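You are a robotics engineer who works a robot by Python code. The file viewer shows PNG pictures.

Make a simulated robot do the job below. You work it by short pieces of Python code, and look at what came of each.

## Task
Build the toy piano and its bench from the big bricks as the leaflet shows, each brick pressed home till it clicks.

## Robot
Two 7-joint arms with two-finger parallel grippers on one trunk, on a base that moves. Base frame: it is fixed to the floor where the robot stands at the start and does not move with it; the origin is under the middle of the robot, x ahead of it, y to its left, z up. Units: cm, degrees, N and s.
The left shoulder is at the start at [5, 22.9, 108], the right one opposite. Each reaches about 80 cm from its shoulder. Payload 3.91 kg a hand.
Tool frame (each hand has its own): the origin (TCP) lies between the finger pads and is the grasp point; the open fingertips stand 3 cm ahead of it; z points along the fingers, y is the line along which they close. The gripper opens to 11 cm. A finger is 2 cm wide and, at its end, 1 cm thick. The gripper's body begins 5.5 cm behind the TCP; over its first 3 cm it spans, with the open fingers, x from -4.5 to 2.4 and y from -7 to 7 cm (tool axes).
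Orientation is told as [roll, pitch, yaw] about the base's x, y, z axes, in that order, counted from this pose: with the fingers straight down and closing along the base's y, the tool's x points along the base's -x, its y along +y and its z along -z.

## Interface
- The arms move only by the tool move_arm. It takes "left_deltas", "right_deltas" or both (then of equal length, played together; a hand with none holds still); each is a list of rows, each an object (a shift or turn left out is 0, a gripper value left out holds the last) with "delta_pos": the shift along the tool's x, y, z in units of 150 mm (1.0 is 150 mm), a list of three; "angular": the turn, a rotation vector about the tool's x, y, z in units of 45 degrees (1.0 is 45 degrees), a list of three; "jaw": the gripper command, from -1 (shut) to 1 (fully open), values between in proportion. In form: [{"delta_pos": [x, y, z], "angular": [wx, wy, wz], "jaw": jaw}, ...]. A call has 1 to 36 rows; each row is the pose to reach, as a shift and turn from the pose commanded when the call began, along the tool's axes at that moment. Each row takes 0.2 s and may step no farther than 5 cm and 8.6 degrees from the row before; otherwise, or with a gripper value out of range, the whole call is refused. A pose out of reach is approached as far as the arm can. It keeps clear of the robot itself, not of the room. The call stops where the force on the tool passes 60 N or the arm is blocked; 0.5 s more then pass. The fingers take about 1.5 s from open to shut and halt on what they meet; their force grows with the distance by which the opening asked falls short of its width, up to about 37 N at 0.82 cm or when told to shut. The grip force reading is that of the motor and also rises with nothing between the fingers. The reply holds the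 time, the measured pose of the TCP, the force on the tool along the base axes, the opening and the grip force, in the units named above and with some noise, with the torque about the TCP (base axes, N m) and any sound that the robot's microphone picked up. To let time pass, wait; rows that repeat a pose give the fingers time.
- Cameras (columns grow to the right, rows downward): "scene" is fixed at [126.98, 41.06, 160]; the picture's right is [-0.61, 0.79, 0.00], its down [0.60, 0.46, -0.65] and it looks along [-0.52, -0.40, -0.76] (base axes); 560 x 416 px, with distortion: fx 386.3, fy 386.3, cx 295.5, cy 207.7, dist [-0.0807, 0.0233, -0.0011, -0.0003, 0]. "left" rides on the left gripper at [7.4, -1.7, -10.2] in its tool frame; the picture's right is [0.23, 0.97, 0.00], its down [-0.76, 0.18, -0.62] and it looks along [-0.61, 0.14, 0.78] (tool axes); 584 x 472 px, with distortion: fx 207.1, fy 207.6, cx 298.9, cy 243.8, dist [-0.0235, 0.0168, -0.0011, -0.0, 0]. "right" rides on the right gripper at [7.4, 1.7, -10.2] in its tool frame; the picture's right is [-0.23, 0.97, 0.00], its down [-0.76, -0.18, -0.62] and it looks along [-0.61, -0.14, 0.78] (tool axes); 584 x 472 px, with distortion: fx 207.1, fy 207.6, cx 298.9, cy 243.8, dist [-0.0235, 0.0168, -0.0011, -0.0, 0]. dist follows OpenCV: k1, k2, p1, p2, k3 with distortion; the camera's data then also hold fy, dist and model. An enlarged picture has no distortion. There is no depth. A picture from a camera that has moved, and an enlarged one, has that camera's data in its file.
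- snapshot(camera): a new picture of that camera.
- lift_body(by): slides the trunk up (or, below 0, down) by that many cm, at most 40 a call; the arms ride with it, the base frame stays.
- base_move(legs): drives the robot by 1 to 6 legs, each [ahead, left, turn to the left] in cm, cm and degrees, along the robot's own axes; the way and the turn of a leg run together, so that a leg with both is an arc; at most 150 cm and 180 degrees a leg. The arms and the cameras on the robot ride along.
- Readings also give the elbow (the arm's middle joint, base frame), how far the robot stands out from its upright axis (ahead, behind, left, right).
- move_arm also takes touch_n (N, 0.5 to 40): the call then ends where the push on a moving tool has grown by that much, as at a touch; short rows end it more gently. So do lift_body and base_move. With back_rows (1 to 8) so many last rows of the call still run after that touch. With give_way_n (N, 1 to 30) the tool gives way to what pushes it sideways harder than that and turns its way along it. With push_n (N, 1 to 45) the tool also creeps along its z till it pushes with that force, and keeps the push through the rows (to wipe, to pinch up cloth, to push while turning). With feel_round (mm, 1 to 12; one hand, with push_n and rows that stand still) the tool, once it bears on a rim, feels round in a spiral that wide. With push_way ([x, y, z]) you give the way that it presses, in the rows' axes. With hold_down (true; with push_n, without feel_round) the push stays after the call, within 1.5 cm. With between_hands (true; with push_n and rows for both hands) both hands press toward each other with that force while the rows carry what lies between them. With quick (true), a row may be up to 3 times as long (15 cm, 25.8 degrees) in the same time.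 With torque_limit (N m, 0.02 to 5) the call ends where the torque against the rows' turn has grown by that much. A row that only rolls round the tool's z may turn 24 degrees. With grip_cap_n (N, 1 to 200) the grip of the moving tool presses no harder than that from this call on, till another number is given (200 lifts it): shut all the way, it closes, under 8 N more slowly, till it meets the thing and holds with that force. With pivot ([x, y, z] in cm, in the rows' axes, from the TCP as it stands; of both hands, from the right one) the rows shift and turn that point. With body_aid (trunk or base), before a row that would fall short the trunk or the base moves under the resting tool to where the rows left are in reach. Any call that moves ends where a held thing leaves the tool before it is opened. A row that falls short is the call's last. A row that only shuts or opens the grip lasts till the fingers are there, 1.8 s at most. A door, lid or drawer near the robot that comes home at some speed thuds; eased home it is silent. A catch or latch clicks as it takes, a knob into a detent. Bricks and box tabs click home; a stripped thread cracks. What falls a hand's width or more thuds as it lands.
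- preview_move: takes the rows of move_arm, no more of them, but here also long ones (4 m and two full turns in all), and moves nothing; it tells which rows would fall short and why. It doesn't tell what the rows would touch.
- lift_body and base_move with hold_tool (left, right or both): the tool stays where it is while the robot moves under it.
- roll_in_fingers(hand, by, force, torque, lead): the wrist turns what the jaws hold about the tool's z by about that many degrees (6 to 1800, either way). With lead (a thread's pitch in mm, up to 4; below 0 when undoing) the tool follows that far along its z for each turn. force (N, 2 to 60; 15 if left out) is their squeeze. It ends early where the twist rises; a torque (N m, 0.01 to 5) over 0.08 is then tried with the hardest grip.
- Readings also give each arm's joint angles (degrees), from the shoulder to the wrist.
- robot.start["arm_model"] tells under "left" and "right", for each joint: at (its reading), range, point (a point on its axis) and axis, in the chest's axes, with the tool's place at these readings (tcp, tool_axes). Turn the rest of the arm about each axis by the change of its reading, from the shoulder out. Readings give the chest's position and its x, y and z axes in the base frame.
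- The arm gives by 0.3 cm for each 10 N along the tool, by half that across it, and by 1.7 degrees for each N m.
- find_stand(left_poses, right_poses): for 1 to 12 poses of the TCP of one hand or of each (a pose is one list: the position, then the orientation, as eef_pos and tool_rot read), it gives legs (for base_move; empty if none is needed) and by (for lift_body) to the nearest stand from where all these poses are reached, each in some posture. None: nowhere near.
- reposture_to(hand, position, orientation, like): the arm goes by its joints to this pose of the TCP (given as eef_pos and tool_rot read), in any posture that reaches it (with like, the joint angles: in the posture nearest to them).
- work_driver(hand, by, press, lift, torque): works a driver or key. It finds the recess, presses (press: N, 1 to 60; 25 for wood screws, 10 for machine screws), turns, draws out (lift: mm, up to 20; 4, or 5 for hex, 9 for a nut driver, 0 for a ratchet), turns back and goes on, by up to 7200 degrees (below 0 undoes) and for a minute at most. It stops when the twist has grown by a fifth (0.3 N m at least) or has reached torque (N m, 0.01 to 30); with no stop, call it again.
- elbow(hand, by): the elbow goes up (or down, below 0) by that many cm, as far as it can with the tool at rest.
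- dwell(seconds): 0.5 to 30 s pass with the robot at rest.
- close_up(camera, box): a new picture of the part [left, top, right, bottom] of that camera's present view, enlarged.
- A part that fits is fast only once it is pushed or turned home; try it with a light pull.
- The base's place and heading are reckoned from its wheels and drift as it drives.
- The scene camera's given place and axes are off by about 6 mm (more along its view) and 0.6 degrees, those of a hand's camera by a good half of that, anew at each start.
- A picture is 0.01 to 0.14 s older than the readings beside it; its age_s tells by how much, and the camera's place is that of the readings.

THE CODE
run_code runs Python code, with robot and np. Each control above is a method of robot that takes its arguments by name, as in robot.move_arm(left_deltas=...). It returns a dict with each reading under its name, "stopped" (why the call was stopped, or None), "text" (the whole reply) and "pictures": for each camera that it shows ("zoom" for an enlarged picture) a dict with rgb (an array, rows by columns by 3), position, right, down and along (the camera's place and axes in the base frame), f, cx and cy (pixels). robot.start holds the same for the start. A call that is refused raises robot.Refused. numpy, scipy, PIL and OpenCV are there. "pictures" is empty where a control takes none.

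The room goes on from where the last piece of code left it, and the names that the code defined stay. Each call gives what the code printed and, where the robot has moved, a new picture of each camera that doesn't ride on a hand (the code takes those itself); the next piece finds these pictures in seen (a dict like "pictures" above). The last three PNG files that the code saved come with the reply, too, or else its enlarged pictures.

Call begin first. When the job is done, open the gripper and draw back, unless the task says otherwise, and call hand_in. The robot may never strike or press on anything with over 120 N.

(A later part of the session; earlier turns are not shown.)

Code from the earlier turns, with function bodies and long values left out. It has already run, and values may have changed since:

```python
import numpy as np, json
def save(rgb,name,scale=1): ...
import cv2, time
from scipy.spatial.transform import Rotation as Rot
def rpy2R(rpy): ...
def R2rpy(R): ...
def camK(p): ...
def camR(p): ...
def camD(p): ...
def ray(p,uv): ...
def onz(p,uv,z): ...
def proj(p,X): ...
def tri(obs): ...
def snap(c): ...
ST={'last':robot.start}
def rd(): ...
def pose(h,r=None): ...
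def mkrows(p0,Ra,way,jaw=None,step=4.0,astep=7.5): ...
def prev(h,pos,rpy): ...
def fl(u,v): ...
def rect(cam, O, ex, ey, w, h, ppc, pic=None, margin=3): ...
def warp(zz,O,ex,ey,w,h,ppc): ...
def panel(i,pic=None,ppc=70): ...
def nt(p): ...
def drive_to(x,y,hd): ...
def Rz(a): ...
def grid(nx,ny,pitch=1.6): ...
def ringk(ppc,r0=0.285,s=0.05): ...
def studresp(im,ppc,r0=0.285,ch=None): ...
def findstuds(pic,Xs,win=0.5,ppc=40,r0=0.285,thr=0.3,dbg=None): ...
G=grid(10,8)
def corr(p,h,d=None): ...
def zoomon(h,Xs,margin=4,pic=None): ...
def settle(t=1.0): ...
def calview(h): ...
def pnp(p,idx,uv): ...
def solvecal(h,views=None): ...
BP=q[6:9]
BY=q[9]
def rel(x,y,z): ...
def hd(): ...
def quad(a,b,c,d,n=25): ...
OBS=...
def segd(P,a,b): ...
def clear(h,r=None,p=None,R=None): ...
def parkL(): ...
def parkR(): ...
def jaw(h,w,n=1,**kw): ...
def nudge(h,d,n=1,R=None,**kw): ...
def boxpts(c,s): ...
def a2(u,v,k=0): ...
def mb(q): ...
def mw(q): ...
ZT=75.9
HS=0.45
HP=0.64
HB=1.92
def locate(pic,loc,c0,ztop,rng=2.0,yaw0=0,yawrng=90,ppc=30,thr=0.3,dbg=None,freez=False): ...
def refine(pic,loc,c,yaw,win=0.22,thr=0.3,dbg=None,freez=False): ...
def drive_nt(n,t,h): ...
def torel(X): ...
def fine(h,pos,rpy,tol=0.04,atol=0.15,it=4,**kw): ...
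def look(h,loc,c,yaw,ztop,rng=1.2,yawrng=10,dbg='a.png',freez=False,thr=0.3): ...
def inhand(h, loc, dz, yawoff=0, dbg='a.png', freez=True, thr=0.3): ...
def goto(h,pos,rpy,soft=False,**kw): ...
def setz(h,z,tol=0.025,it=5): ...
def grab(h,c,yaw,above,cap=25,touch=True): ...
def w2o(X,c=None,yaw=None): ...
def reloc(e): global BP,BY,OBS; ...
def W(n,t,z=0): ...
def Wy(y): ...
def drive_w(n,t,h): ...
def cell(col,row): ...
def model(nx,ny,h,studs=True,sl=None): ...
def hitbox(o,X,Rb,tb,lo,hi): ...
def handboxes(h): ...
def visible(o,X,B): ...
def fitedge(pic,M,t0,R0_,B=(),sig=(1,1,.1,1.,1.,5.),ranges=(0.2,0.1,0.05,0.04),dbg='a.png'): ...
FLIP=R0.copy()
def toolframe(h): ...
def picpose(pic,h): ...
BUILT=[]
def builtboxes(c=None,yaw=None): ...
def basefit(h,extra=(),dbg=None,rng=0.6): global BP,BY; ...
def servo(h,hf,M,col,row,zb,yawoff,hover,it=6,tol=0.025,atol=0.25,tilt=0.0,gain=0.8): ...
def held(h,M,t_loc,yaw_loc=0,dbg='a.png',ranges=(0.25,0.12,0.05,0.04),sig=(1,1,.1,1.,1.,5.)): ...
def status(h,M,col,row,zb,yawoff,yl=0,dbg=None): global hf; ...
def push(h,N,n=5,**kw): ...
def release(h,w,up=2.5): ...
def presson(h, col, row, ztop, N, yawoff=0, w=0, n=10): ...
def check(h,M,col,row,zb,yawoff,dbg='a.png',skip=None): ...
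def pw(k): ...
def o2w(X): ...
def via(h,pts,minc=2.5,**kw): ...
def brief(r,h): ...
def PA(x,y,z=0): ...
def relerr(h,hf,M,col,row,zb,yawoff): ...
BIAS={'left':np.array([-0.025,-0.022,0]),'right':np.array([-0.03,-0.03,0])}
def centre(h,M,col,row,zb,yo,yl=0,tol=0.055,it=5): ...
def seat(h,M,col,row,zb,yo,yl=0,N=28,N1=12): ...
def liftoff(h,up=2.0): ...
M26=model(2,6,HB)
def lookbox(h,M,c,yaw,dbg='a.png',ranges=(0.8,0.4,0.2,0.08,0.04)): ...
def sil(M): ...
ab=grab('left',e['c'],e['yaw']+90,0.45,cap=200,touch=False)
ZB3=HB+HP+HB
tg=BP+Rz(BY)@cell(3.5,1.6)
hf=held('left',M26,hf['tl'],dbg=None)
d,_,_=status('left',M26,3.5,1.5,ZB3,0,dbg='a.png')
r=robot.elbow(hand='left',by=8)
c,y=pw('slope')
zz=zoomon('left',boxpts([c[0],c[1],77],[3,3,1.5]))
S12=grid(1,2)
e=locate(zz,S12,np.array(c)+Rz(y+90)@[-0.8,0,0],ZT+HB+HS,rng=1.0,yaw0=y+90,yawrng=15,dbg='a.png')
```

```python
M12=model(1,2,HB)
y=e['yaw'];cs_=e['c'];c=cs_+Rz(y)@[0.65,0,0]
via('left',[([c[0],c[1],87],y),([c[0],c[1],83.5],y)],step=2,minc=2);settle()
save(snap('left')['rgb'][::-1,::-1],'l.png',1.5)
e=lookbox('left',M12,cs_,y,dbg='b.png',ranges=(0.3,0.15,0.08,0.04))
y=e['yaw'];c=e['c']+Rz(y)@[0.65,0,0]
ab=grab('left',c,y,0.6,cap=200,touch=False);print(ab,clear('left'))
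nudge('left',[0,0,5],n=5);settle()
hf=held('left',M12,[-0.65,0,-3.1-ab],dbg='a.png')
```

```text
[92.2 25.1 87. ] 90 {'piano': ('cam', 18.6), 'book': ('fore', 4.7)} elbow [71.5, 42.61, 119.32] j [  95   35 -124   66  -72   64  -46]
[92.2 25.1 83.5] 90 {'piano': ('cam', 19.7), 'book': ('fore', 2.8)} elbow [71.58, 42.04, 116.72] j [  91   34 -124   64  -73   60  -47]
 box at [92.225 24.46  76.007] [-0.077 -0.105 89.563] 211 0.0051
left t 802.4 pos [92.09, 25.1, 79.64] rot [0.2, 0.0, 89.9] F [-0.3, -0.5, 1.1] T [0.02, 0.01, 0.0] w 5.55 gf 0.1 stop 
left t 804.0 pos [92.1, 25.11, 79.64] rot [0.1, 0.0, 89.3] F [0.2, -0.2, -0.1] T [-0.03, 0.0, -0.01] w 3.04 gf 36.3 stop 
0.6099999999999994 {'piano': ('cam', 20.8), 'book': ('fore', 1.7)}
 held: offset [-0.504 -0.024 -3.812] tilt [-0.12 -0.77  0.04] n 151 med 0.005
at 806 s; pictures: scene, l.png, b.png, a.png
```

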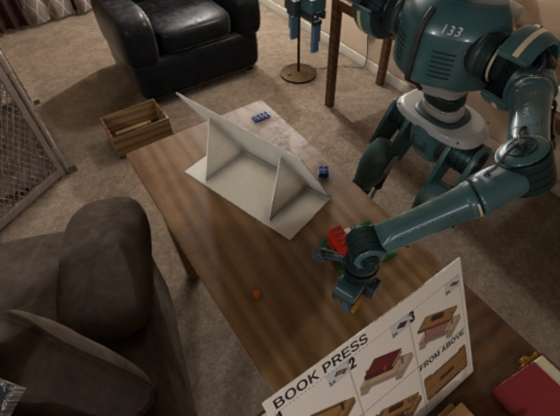

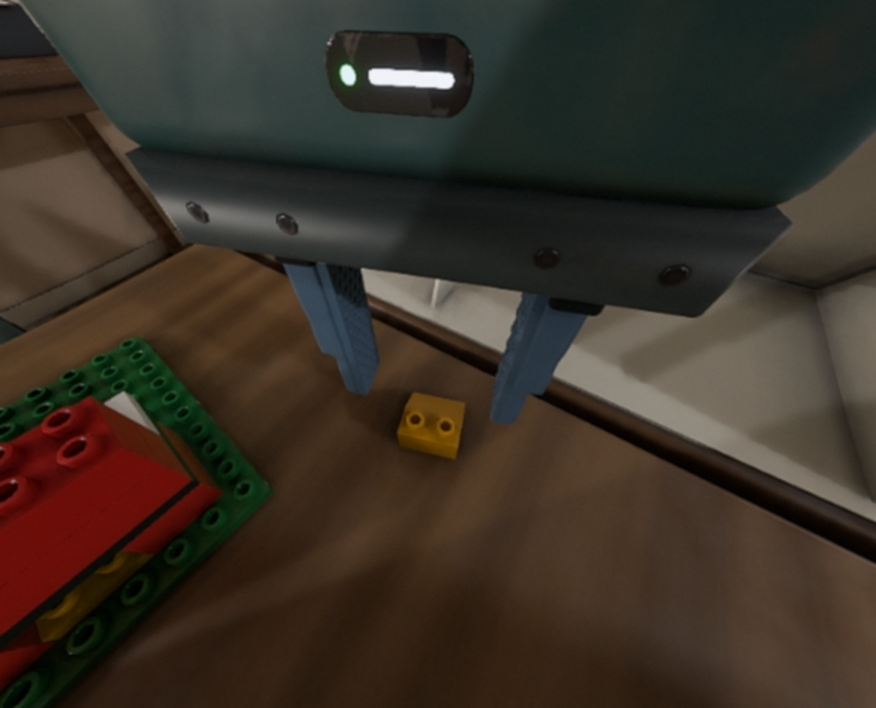

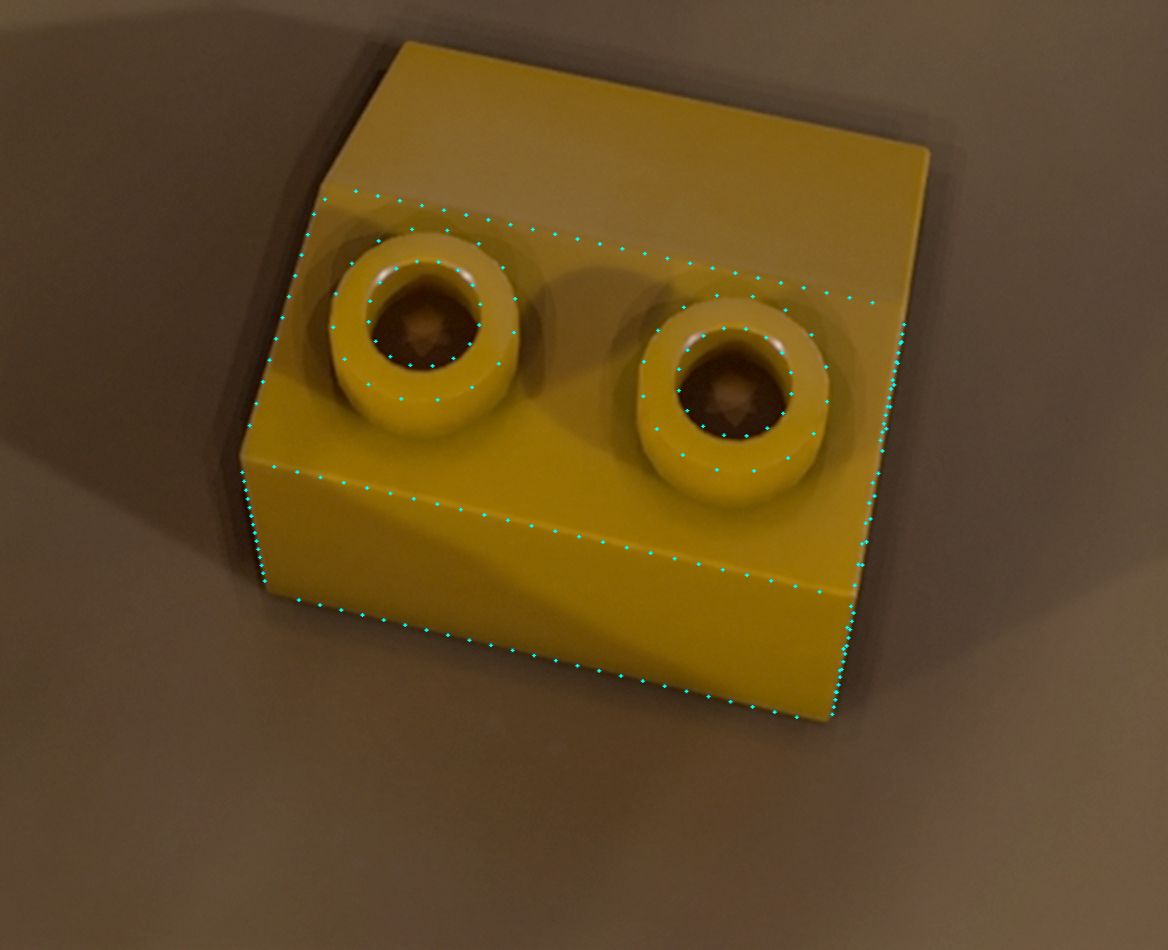

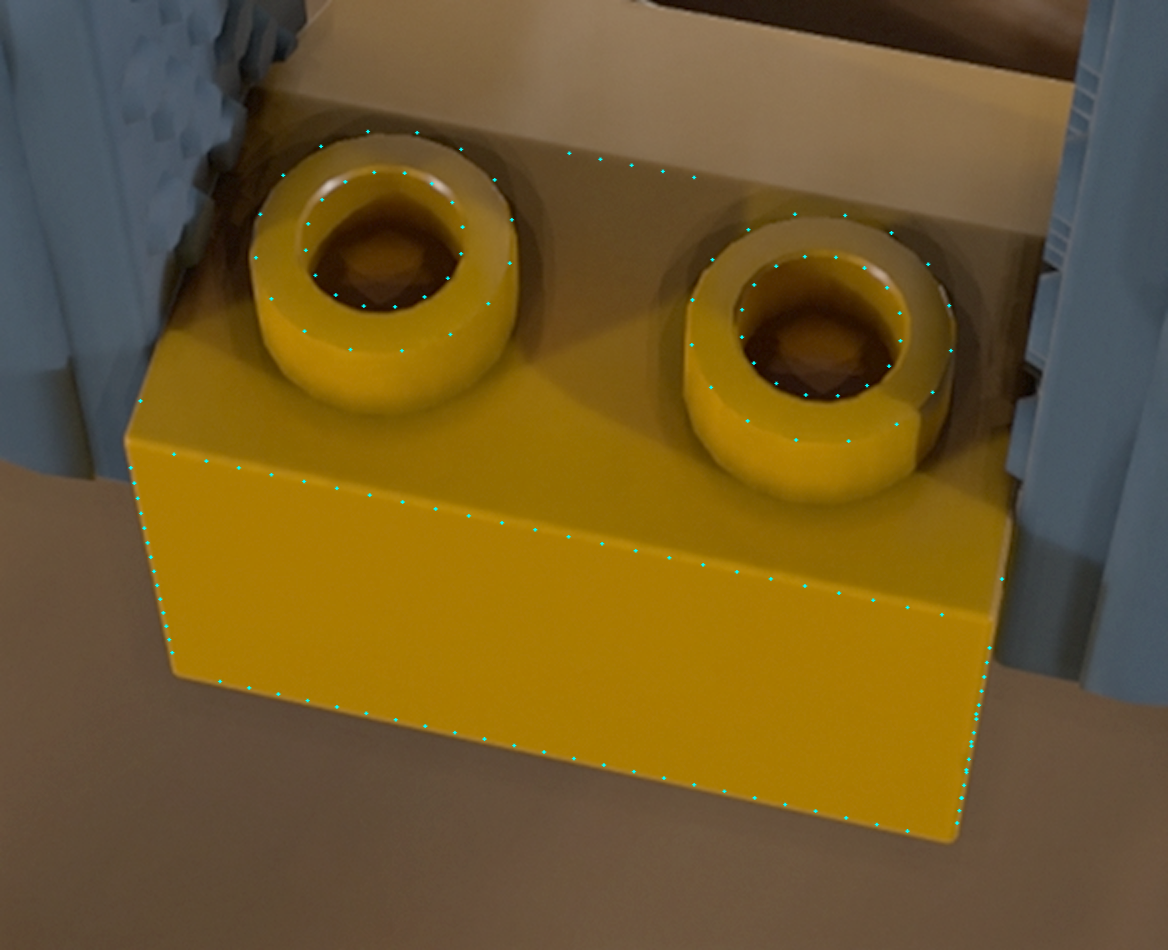

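```python
REF={'on':None}
_relerr=relerr
def relerr(h,hf,M,col,row,zb,yawoff):
    global BP,BY
    if REF['on'] is None: return _relerr(h,hf,M,col,row,zb,yawoff)
    RM,rc,rr,rz=REF['on'];t0=BP+Rz(BY)@cell(rc,rr)+[0,0,rz-HS]
    zz=zoomon(h,RM['P']@Rz(BY).T+t0,10);ST['zz']=zz
    p,R=picpose(zz,h);R=R@FLIP;t=p+R@hf['tl'];Rp=R@hf['Rl'];lo,hi=M.get('occ',M['box'])
    f=fitedge(zz,RM,t0,Rz(BY),handboxes(h)+[(Rp,t,lo-.08,hi+[.08,.08,HS+.08])],sig=(1,1,.3,.3,.3,3),ranges=(0.3,0.15,0.06,0.04),dbg='b.png')
    BY=BY+(f['rpy'][2]-BY+180)%360-180;b=f['t']-Rz(BY)@cell(rc,rr);BP=np.array([b[0],b[1],76.99])
    tgt=f['t']+Rz(BY)@(cell(col,row)-cell(rc,rr))+[0,0,zb-rz]
    d=tgt-t;rv=Rot.from_matrix(Rz(BY+yawoff)@Rp.T).as_rotvec(degrees=True)
    print('  to go (plate axes)',Rz(-BY)@d,'turn',(Rz(-BY)@rv).round(2),'| ref n',f['n'],f['med'],'base',b.round(2),round(BY,2))
    return d,rv,t-p
M12['occ']=(np.array([-.8,-1.6,0]),np.array([2.4,1.6,HB]))
ZB4=ZB3+HB
tg=BP+Rz(BY)@cell(3.5,1.3)
via('left',[(W(76,49,93),90),(W(73,44,93),BY+180),([tg[0],tg[1],92],BY+180),([tg[0],tg[1],89.5],BY+180)],minc=2)
settle();hf=held('left',M12,hf['tl'],dbg=None)
REF['on']=(M26,3.5,1.5,ZB3)
relerr('left',hf,M12,3.5,1,ZB4,180)
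save(snap('left')['rgb'][::-1,::-1],'l.png',1.5)
```

```text
[90.6 20.6 93. ] 90 {'piano': ('cam', 14.1), 'book': ('body', 8.5)} elbow [71.51, 41.26, 122.39] j [ 102   32 -123   72  -71   69  -38]
[86.1 16.9 93. ] 154 {'piano': ('body', 8.1), 'book': ('body', 10.9)} elbow [71.47, 40.63, 123.78] j [ 106   30 -126   82  -70   66   35]
[79.7 15.5 92. ] 154 {'piano': ('body', 5.8), 'book': ('fore', 14.4)} elbow [71.21, 40.93, 123.77] j [ 107   32 -125   97  -77   63   49]
[79.7 15.5 89.5] 154 {'piano': ('body', 5.9), 'book': ('fore', 13.2)} elbow [71.63, 40.55, 122.83] j [ 104   31 -126   96  -80   61   50]
 held: offset [-0.548 -0.038 -3.766] tilt [-0.24 -0.44 -0.08] n 184 med 0.005
  to go (plate axes) [-0.141 -0.098 -2.756] turn [-0.43 -0.35 -0.25] | ref n 434 0.0068 base [75.02 17.71 80.97] -26.31
at 813 s; pictures: scene, b.png, l.png
```

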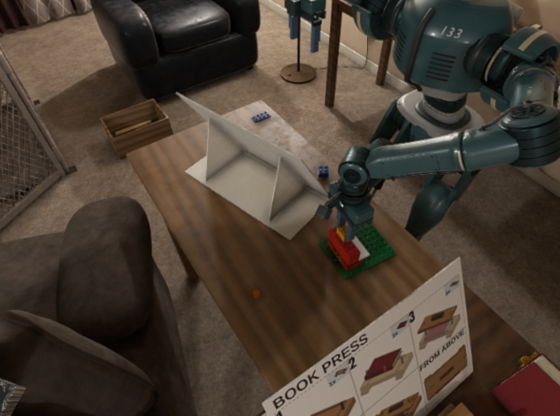

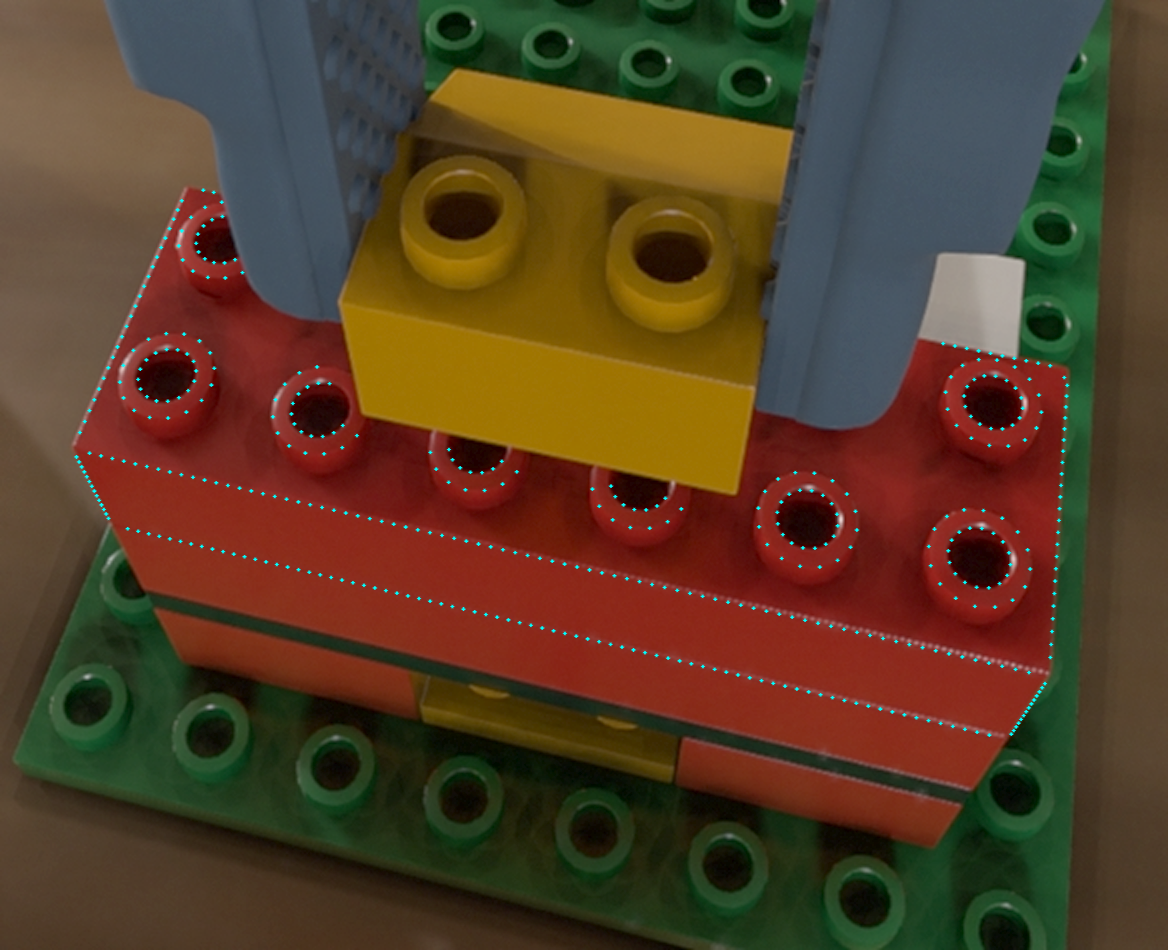

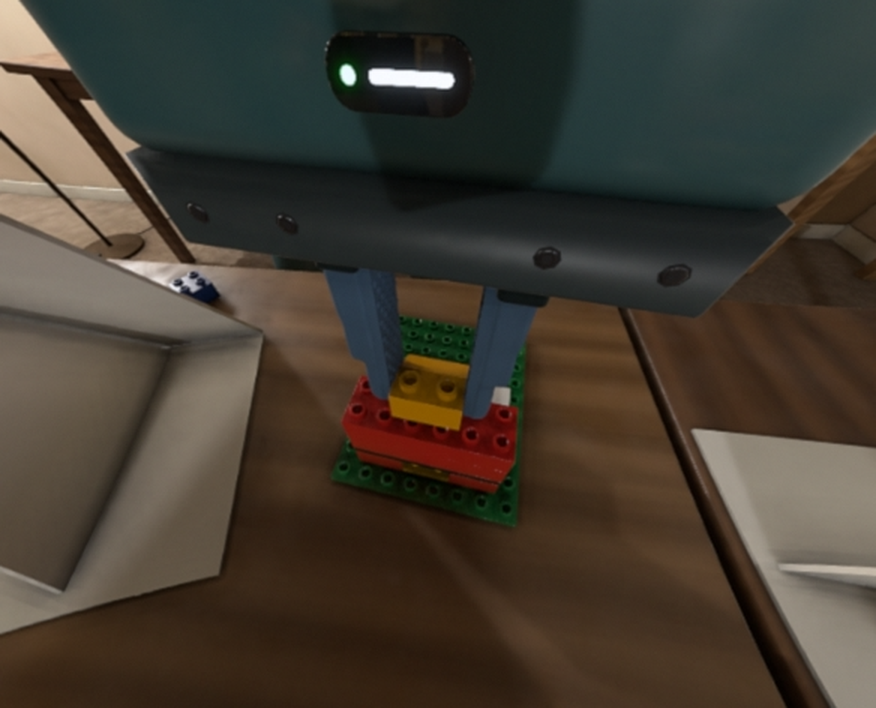

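```python
BIAS['left']=np.zeros(3)
print(servo('left',hf,M12,3.5,1,ZB4,180,hover=HS+0.2,tol=0.08,atol=0.5,gain=0.6));print(clear('left'))
r=nudge('left',[0,0,-0.7],n=10,touch_n=3);brief(r,'left')
d,_,_=status('left',M12,3.5,1,ZB4,180,dbg='a.png')
if d[2]>-0.54: seat('left',M12,3.5,1,ZB4,180,N=24,N1=8)
```

```text
to go (plate axes) [-0.18  -0.104 -2.77 ] turn [-0.43 -0.34 -0.09] | ref n 432 0.0106 base [74.98 17.7  80.97] -26.14
  to go (plate axes) [ 0.015  0.048 -0.597] turn [-0.37 -0.32  0.1 ] | ref n 328 0.0113 base [74.92 17.59 81.03] -25.96
True
{'piano': ('body', 5.8), 'book': ('fore', 12.2)}
left t 816.8 pos [79.54, 15.48, 87.16] rot [-0.2, 0.2, 153.9] F [-1.0, 0.2, -0.5] T [0.03, 0.02, -0.05] w 3.04 gf 37.1 stop stopped in row 6 (left hand): the force on the tool changed by as much
 held: offset [-0.547 -0.031 -3.769] tilt [-0.11 -0.4   0.18] n 152 med 0.0038
  to go (plate axes) [-0.012  0.005 -0.357] turn [-0.26 -0.3  -0.17] | ref n 299 0.0101 base [74.95 17.64 80.98] -25.98
 held: offset [-0.545 -0.031 -3.773] tilt [-0.1  -0.41  0.19] n 152 med 0.0037
  to go (plate axes) [-0.011  0.006 -0.354] turn [-0.24 -0.3  -0.18] | ref n 297 0.0101 base [74.95 17.64 80.98] -25.99
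left t 819.2 pos [79.53, 15.48, 87.12] rot [-0.2, 0.3, 153.9] F [0.3, 0.4, 7.6] T [0.07, 0.02, -0.04] w 3.04 gf 36.9 stop 
 held: offset [-0.543 -0.031 -3.781] tilt [-0.09 -0.43  0.21] n 152 med 0.004
  to go (plate axes) [-0.018  0.011 -0.317] turn [-0.37 -0.23 -0.18] | ref n 282 0.01 base [74.93 17.65 80.91] -25.99
left t 821.9 pos [79.42, 15.49, 86.77] rot [-0.1, 0.3, 153.9] F [-1.8, 5.0, 23.0] T [0.09, 0.14, -0.07] w 3.04 gf 37.1 stop 
   >> ['heard: click']
 held: offset [-0.541 -0.029 -3.774] tilt [-0.04 -0.51  0.29] n 154 med 0.0044
  to go (plate axes) [-0.017  0.011 -0.045] turn [-0.2  -0.21 -0.25] | ref n 279 0.0111 base [74.95 17.65 81.07] -26.02
click
at 822 s; pictures: scene, a.png, b.png
```

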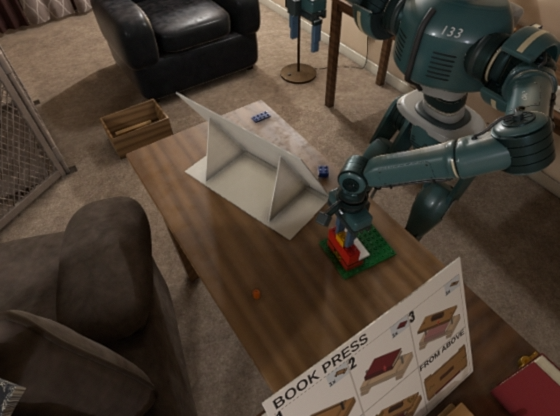

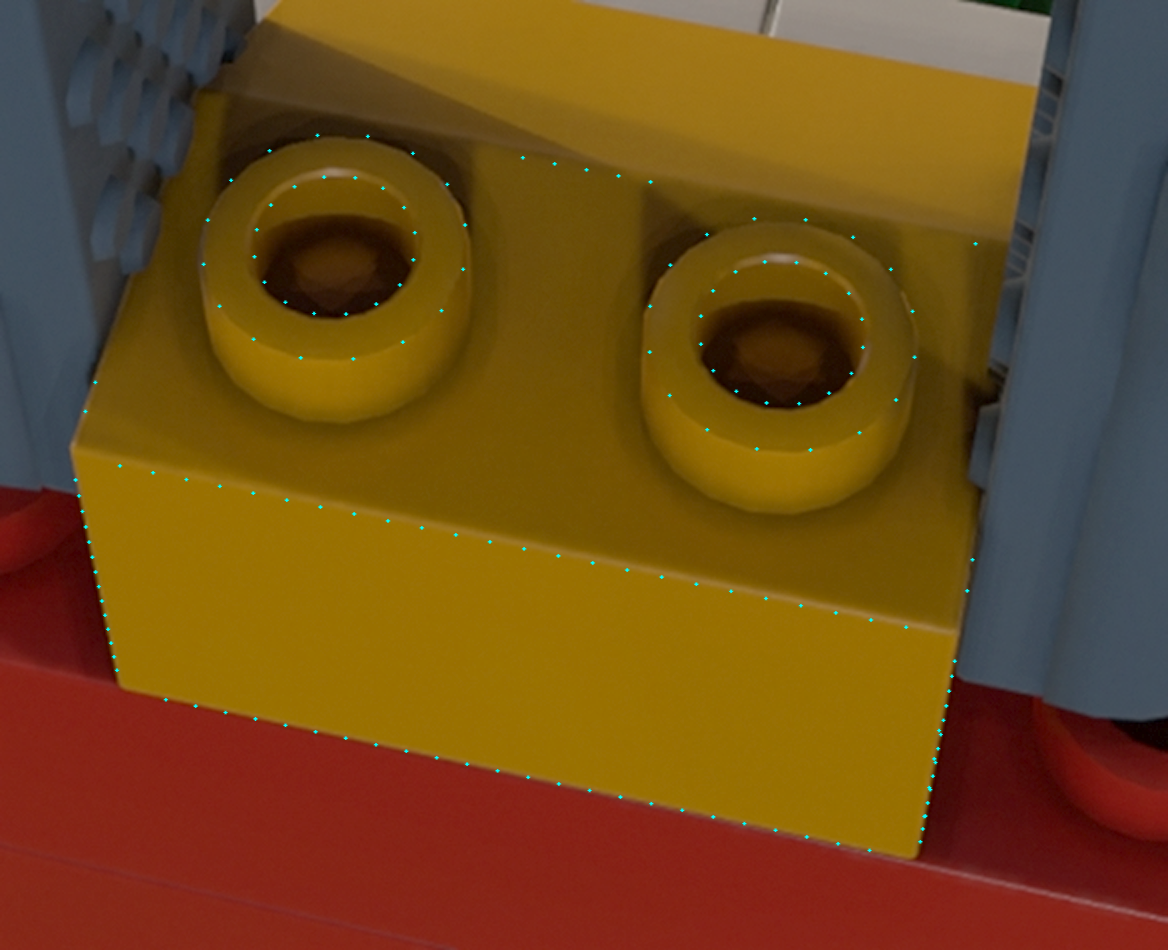

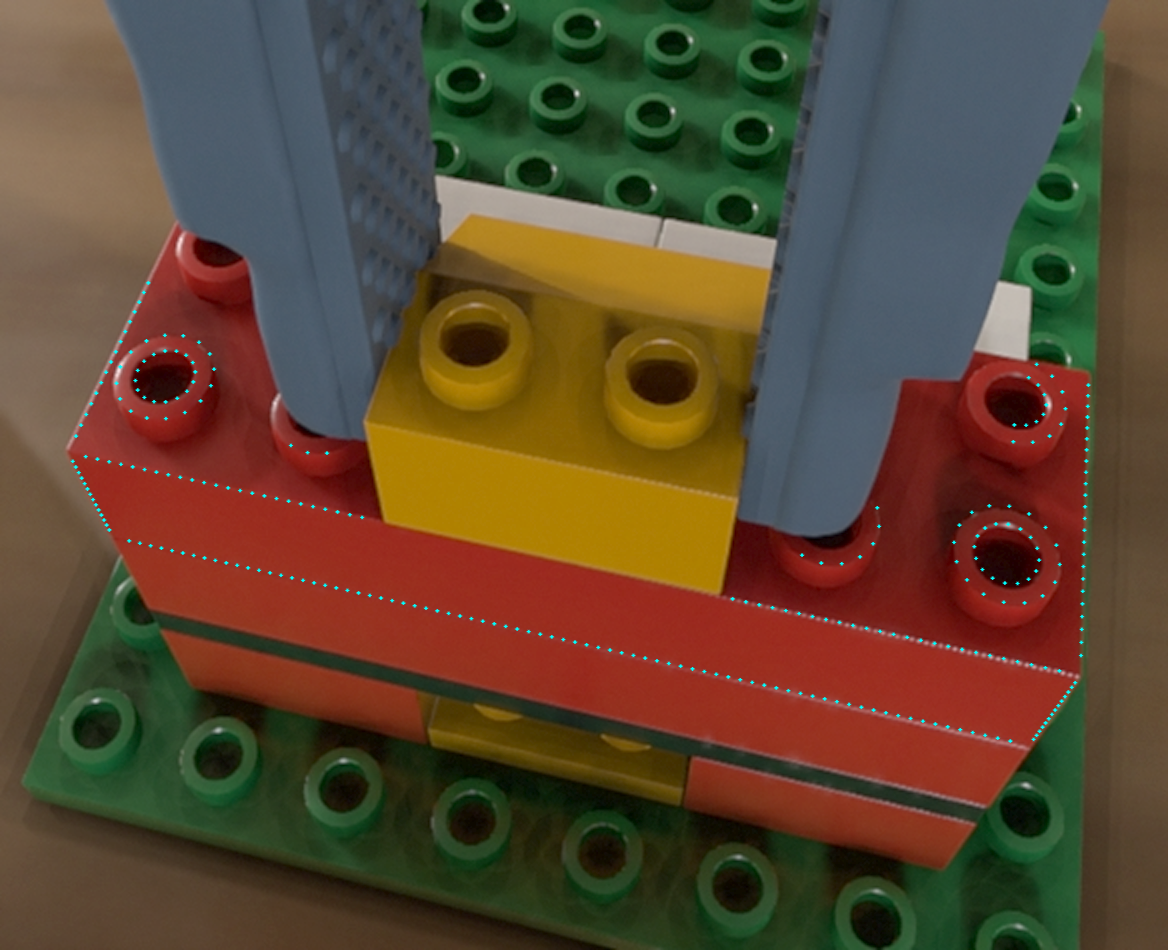

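```python
release('left',5,up=4)
BUILT.append(('slope',3,4,1,2,ZB4,HB,True));REF['on']=None
via('left',[(W(68,42,98),BY+180),(W(64,44,112),BY+180),(W(60,46,113),60),(W(60,50,113),10)])
r=drive_w(21,24,-17)
r=drive_w(21,24,-50);print(clear('left'),clear('right'),r['left_joint angles'])
via('left',[(W(64,42,112),-25),(W(64,42,99),-25)])
settle();e=basefit('left',rng=0.78);print({k:v for k,v in e.items() if k!='pic'})
im=ST['zz']['rgb'].copy()
for u in proj(ST['zz'],G@Rz(BY).T+BP): cv2.circle(im,(int(u[0]),int(u[1])),2,(255,255,0),-1)
save(im[::-1,::-1],'b.png',1.5);reloc(e)
c,_=pw('orange');print(c,prev('left',[c[0],c[1],79.6],[0,0,20]))
```

```text
left t 823.8 pos [79.49, 15.56, 86.63] rot [-0.1, 0.2, 154.0] F [-0.7, -0.3, 0.6] T [-0.01, 0.03, 0.0] w 5.0 gf 0.1 stop 
left t 825.1 pos [79.47, 15.49, 90.21] rot [-0.1, 0.2, 154.0] F [1.2, 0.0, 0.2] T [0.0, 0.0, 0.03] w 5.0 gf 0.1 stop 
[80.6 16.5 98. ] 154 {'piano': ('body', 7.4), 'book': ('body', 13.6)} elbow [70.22, 43.11, 126.26] j [ 112   35 -121   97  -74   71   46]
[ 77.5  19.7 112. ] 154 {'piano': ('f1', 14.4), 'book': ('f2', 14.5)} elbow [65.78, 47.69, 131.68] j [ 129   42 -116  102  -62   87   44]
[ 74.3  22.9 113. ] 60 {'piano': ('f2', 18.8), 'book': ('f2', 19.6)} elbow [65.68, 51.43, 128.3] j [ 123   51 -103  110  -66   95  -44]
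[ 75.6  26.7 113. ] 10 {'piano': ('f2', 19.9), 'book': ('f1', 12.5)} elbow [64.25, 54.2, 126.46] j [ 121   57 -100  110  -69  100  -99]
base [30.14, 14.74, -19.1] None t 833.6 out [45.1, 29.5, 54.4, 56.7]
base [30.55, 14.79, -51.6] None t 835.4 out [45.2, 29.5, 54.3, 56.7]
{'piano': ('f1', 7.6), 'book': ('upper', 19.1)} {'piano': ('f1', 41.6), 'book': ('upper', 74.4)} [120.6, 56.9, -100.0, 109.7, -69.0, 99.6, -98.8]
[ 76.8  17.8 112. ] -25 {'piano': ('f2', 12.9), 'book': ('upper', 10.7)} elbow [75.47, 44.71, 117.25] j [ 116   95  -84  130  -70  116 -114]
[76.8 17.8 99. ] -25 {'piano': ('body', 8.6), 'book': ('fore', 12.1)} elbow [72.95, 47.66, 117.21] j [  99  102  -98  136  -90   92 -119]
{'c': array([75.055, 17.548, 76.944]), 'yaw': np.float64(-26.487067480412534), 'n': 43, 'rms': 0.004, 'score': 0.7, 'nv': 43}
[100.932   3.572   0.   ] every row is in reach
at 842 s; pictures: scene, b.png
```

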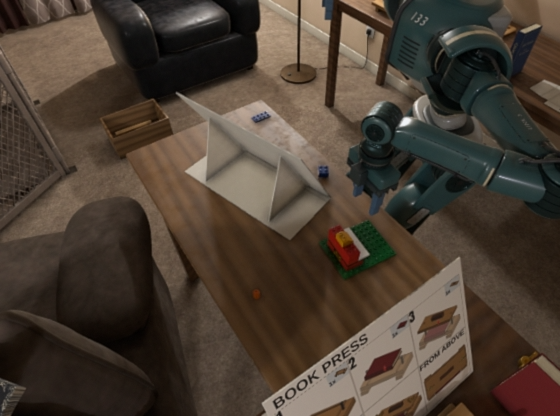

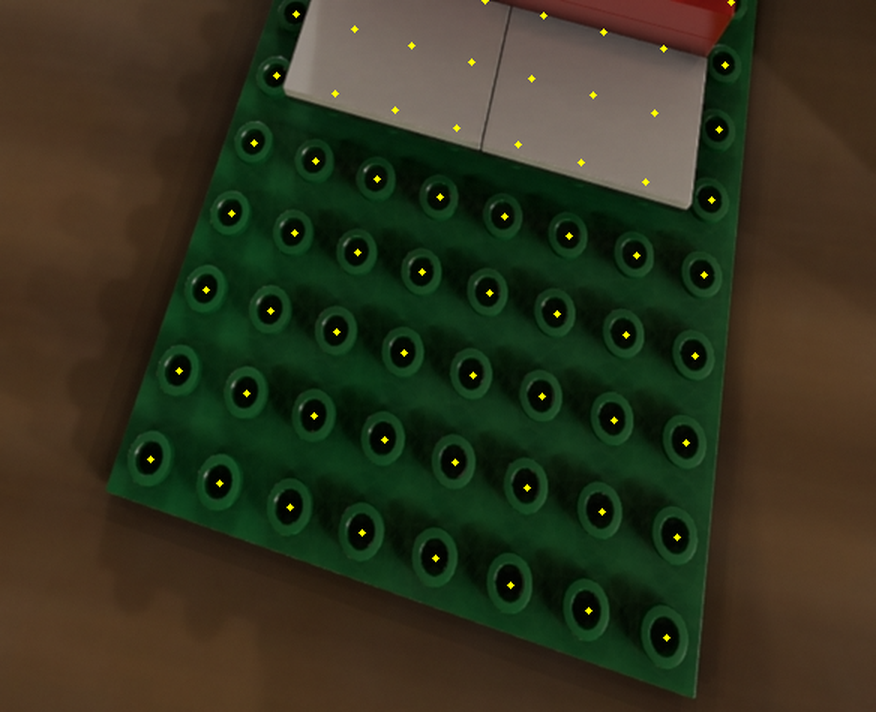

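```python
def roundmodel():
    P=[];T=[];S=np.array([[0,0,HB+HS]])
    for rr,zz_,st in((0.285,HB+HS,.26),(0.465,HB+HS,.2),(0.775,HB,.13),(0.775,0,.13)):
        for t in np.arange(0,6.28,st):
            if zz_==0 and np.cos(t)>-0.15: continue
            P.append([rr*np.cos(t),rr*np.sin(t),zz_]);T.append([-np.sin(t),np.cos(t),0])
    return dict(P=np.array(P),T=np.array(T),S=S,box=(np.array([-.5,-.5,0]),np.array([.5,.5,HB])),h=HB,occ=(np.array([-.8,-.8,0]),np.array([.8,.8,HB])))
MO=roundmodel()
jaw('left',4.5)
via('left',[(W(76,43,98),-10),(W(86,41,94),10),([c[0],c[1],88],20)],minc=3)
settle();zz=zoomon('left',boxpts([c[0],c[1],77],[3,3,1.5]));save(zz['rgb'][::-1,::-1],'l.png',1.5)
f=findstuds(zz,[[c[0],c[1],ZT+HB+HS]],win=1.4);print(f)
e=lookbox('left',MO,f[0][1],20,dbg='a.png',ranges=(0.15,0.08,0.04))
```

```text
[88.6 14.7 98. ] -10 {'piano': ('body', 9.1), 'book': ('upper', 10.2)} elbow [77.28, 42.31, 118.19] j [  95   89  -98  109  -91   88 -118]
[97.3  9.4 94. ] 10 {'piano': ('cam', 8.8), 'book': ('upper', 9.3)} elbow [81.29, 34.28, 118.12] j [  89   73  -99   82  -89   80 -109]
[100.9   3.6  88. ] 20 {'piano': ('cam', 11.9), 'book': ('upper', 11.0)} elbow [82.23, 25.56, 115.24] j [  81   56  -99   59  -85   74 -106]
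[(0, array([101.189,   4.929,  78.27 ]), 0.6473085880279541)]
 box at [101.199   4.933  75.881] [ 0.018 -0.07  19.996] 123 0.0055
at 848 s; pictures: scene, l.png, a.png
```

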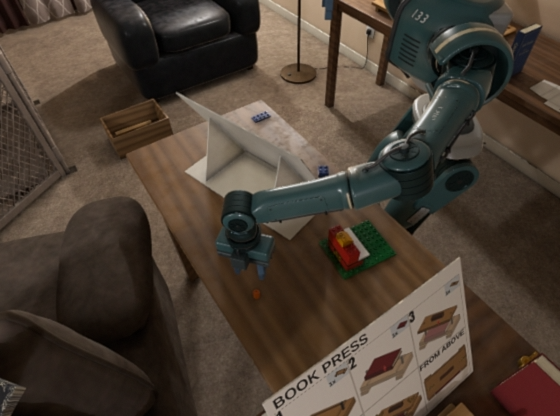

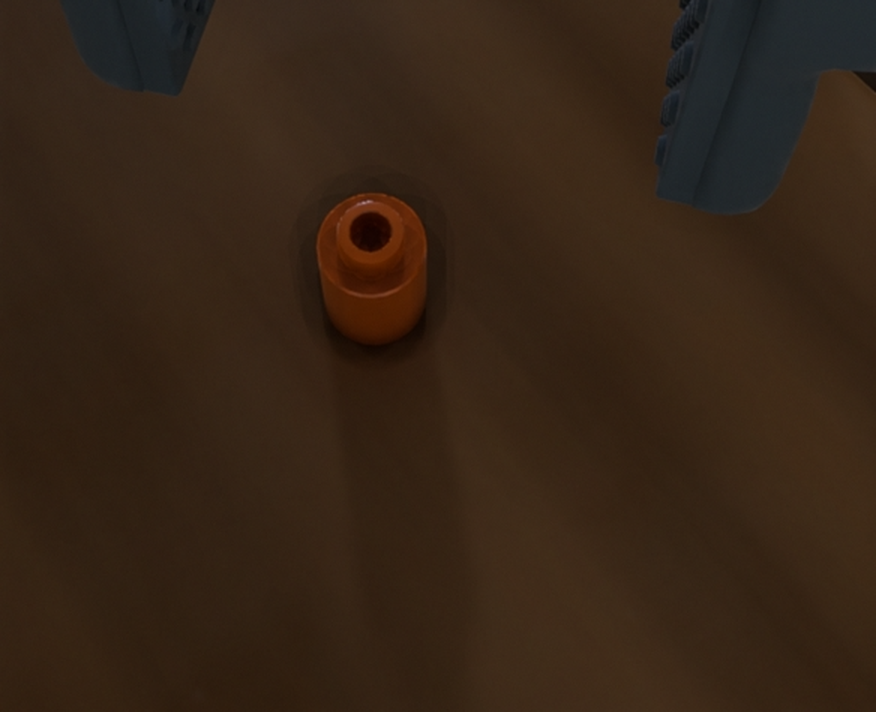

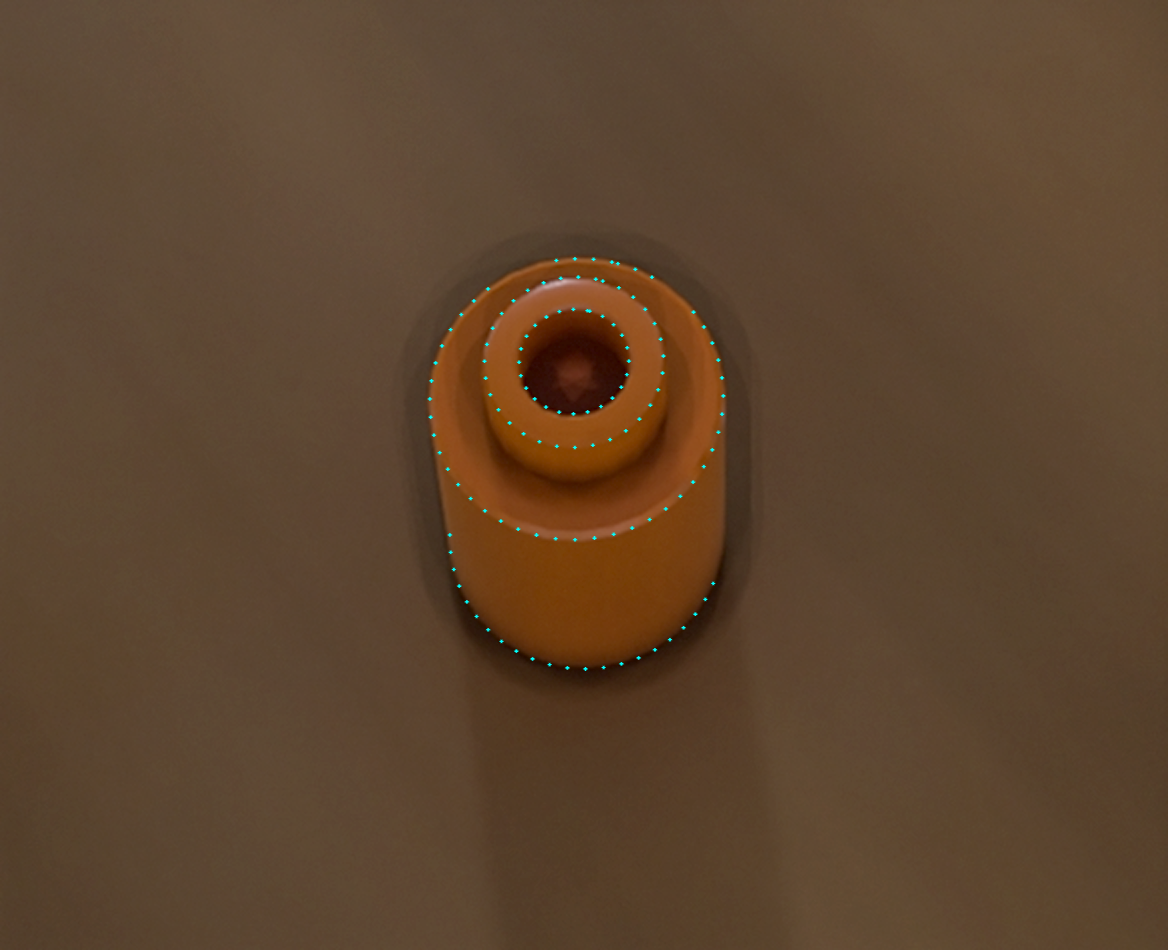

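```python
c=e['c']
via('left',[([c[0],c[1],83],20)],step=2);settle()
e=lookbox('left',MO,c,20,dbg=None,ranges=(0.25,0.12,0.06,0.04))
ab=grab('left',e['c'],20,0.6,cap=20,touch=False);print(ab,clear('left'))
nudge('left',[0,0,5],n=5);settle()
hf=held('left',MO,[0,0,-3.15-ab],dbg='a.png',sig=(1,1,.1,1,1,.01))
via('left',[(W(86,43,95),20),(W(84,44,97),130),(W(84,44,97),200)],minc=3)
settle();PA1=corr(snap('left'),'left');save(PA1['rgb'][::-1,::-1],'l.png',2)
```

```text
[101.2   4.9  83. ] 20 {'piano': ('fore', 13.8), 'book': ('upper', 9.7)} elbow [82.19, 25.37, 113.07] j [  75   54  -99   54  -85   68 -109]
 box at [101.272   4.805  75.845] [ 0.007 -0.065 21.252] 120 0.0056
left t 859.5 pos [101.17, 4.68, 79.58] rot [0.0, -0.3, 20.0] F [0.2, 0.2, 0.0] T [0.01, 0.01, 0.0] w 4.54 gf 0.0 stop 
left t 861.9 pos [101.17, 4.67, 79.6] rot [0.0, -0.3, 20.0] F [-0.2, -0.2, 1.0] T [0.01, 0.02, 0.01] w 1.48 gf 17.3 stop 
0.5699999999999932 {'piano': ('fore', 12.5), 'book': ('upper', 10.1)}
 held: offset [-0.019 -0.016 -3.745] tilt [ 0.21 -0.65 -0.  ] n 93 med 0.0046
[98.  11.3 95. ] 20 {'piano': ('cam', 10.5), 'book': ('upper', 9.3)} elbow [80.65, 35.66, 118.39] j [  86   75  -95   82  -90   82 -101]
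[96.4 12.9 97. ] 130 {'piano': ('body', 12.1), 'book': ('upper', 9.5)} elbow [79.65, 37.74, 118.63] j [ 84  79 -90  88 -91  85  10]
[96.4 12.9 97. ] 200 {'piano': ('body', 15.5), 'book': ('upper', 9.4)} elbow [79.84, 37.6, 118.57] j [ 81  79 -86  88 -92  85  80]
at 873 s; pictures: scene, a.png, l.png
```

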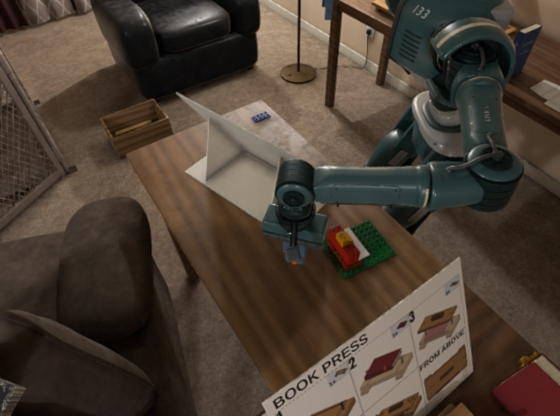

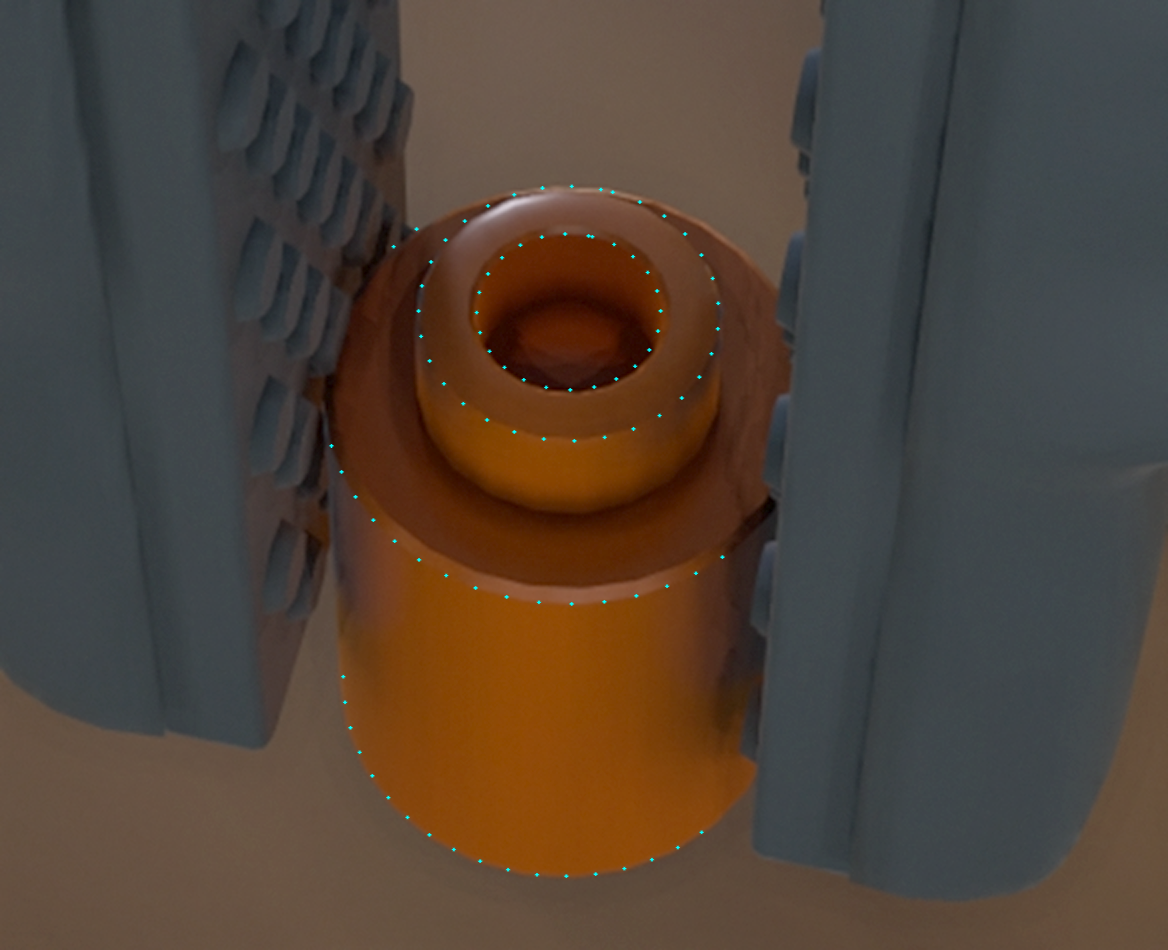

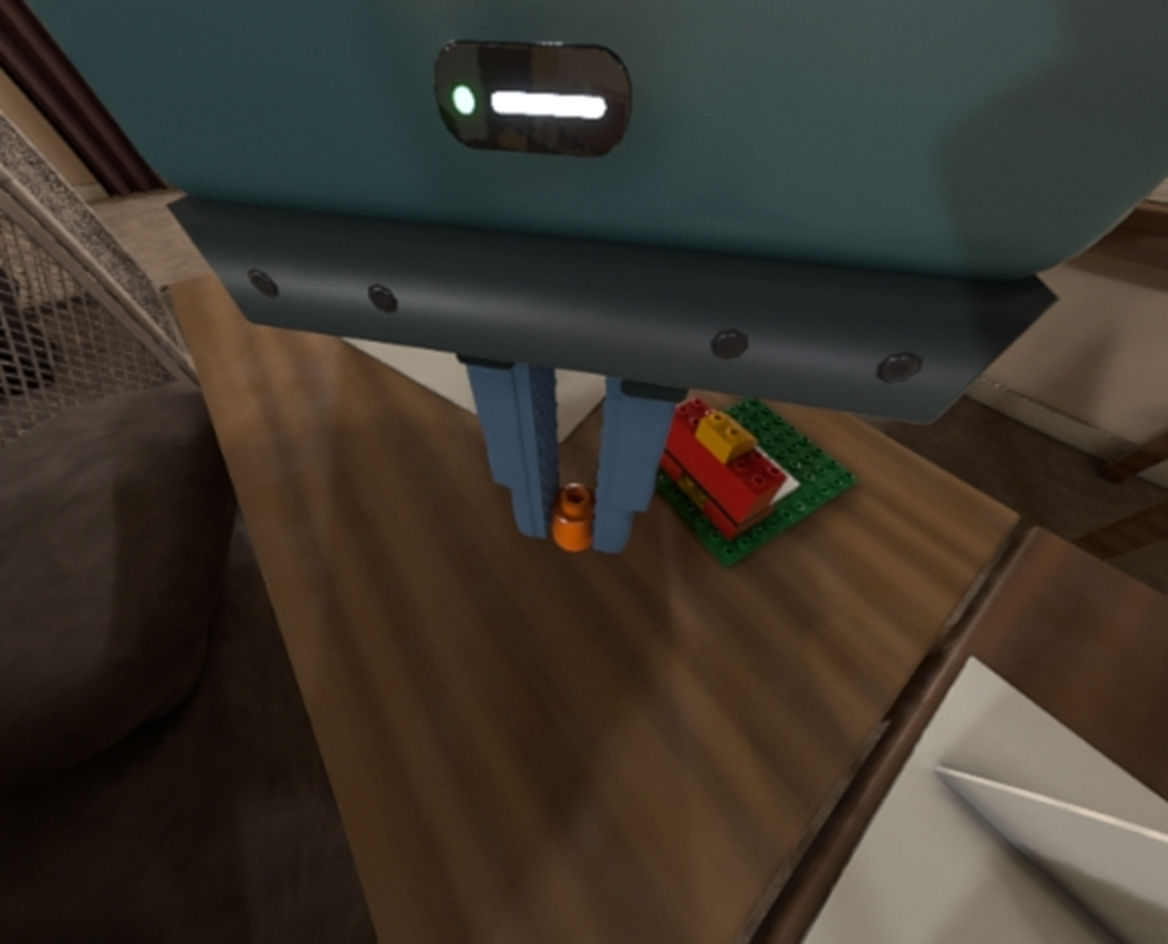

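```python
Xa=onz(PA1,fl(561,443),76.1);Xb=onz(PA1,fl(971,657),76.1)
print(Xa,w2o([79.7,5,76]),Xb,w2o([78.2,39.2,76]))
OBS['piano']=OBS['piano']+(Xa-w2o([79.7,5,76]))*[1,1,0]
def relerr(h,hf,M,col,row,zb,yawoff):
    global BP,BY
    if REF['on'] is None: return _relerr(h,hf,M,col,row,zb,yawoff)
    RM,rc,rr,rz=REF['on'];t0=BP+Rz(BY)@cell(rc,rr)+[0,0,rz-HS]
    zz=zoomon(h,RM['P']@Rz(BY).T+t0,10);ST['zz']=zz
    p,R=picpose(zz,h);R=R@FLIP;t=p+R@hf['tl'];Rp=R@hf['Rl'];lo,hi=M.get('occ',M['box'])
    B=[(b[0],b[1],b[2]-[.05,.05,0],b[3]+.05) for b,x in zip(builtboxes(),BUILT) if x[0]=='slope']
    f=fitedge(zz,RM,t0,Rz(BY),handboxes(h)+B+[(Rp,t,lo-.08,hi+[.08,.08,HS+.08])],sig=(1,1,.3,.3,.3,3),ranges=(0.3,0.15,0.06,0.04),dbg='b.png')
    BY=BY+(f['rpy'][2]-BY+180)%360-180;b=f['t']-Rz(BY)@cell(rc,rr);BP=np.array([b[0],b[1],76.99])
    tgt=f['t']+Rz(BY)@(cell(col,row)-cell(rc,rr))+[0,0,zb-rz]
    d=tgt-t;rv=Rot.from_matrix(Rz(BY+yawoff)@Rp.T).as_rotvec(degrees=True)
    if M is MO: rv[2]=0
    print('  to go (plate axes)',Rz(-BY)@d,'turn',(Rz(-BY)@rv).round(2),'| ref n',f['n'],f['med'],'base',b.round(2),round(BY,2))
    return d,rv,t-p
tg=BP+Rz(BY)@cell(6,1);tg2=BP+Rz(BY)@cell(3.5,1)
via('left',[(W(80,43,96),BY+270),([tg2[0],tg2[1],93],BY+270),([tg[0],tg[1],92],BY+270),([tg[0],tg[1],89.3],BY+270)],minc=1.5)
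settle();hf=held('left',MO,hf['tl'],dbg=None,sig=(1,1,.1,1,1,.01))
REF['on']=(M26,3.5,1.5,ZB3)
relerr('left',hf,MO,6,1,ZB4,270)
save(snap('left')['rgb'][::-1,::-1],'l.png',1.5)
```

```text
[81.557  1.933 76.1  ] [82.407  1.073 76.   ] [82.135 36.035 76.1  ] [82.392 35.306 76.   ]
[92.3 13.3 96. ] 244 {'piano': ('body', 11.7), 'book': ('upper', 9.9)} elbow [78.85, 39.83, 118.75] j [ 78  84 -85  99 -92  83 130]
[80.1 15.1 93. ] 244 {'piano': ('body', 7.4), 'book': ('fore', 10.8)} elbow [76.1, 43.52, 119.49] j [ 72  92 -88 126 -99  76 150]
[78.3 11.5 92. ] 244 {'piano': ('body', 3.7), 'book': ('upper', 9.7)} elbow [78.27, 40.94, 118.26] j [  71   85  -88  126 -102   77  158]
[78.3 11.5 89.3] 244 {'piano': ('wrist', 4.3), 'book': ('upper', 8.8)} elbow [78.59, 40.06, 117.5] j [  67   84  -90  124 -105   73  158]
 held: offset [-0.029 -0.013 -3.746] tilt [ 0.22 -0.38 -0.  ] n 92 med 0.0046
  to go (plate axes) [-0.045 -0.179 -2.612] turn [0.42 0.16 0.  ] | ref n 319 0.0076 base [75.18 17.53 81.07] -26.45
at 878 s; pictures: scene, b.png, l.png
```

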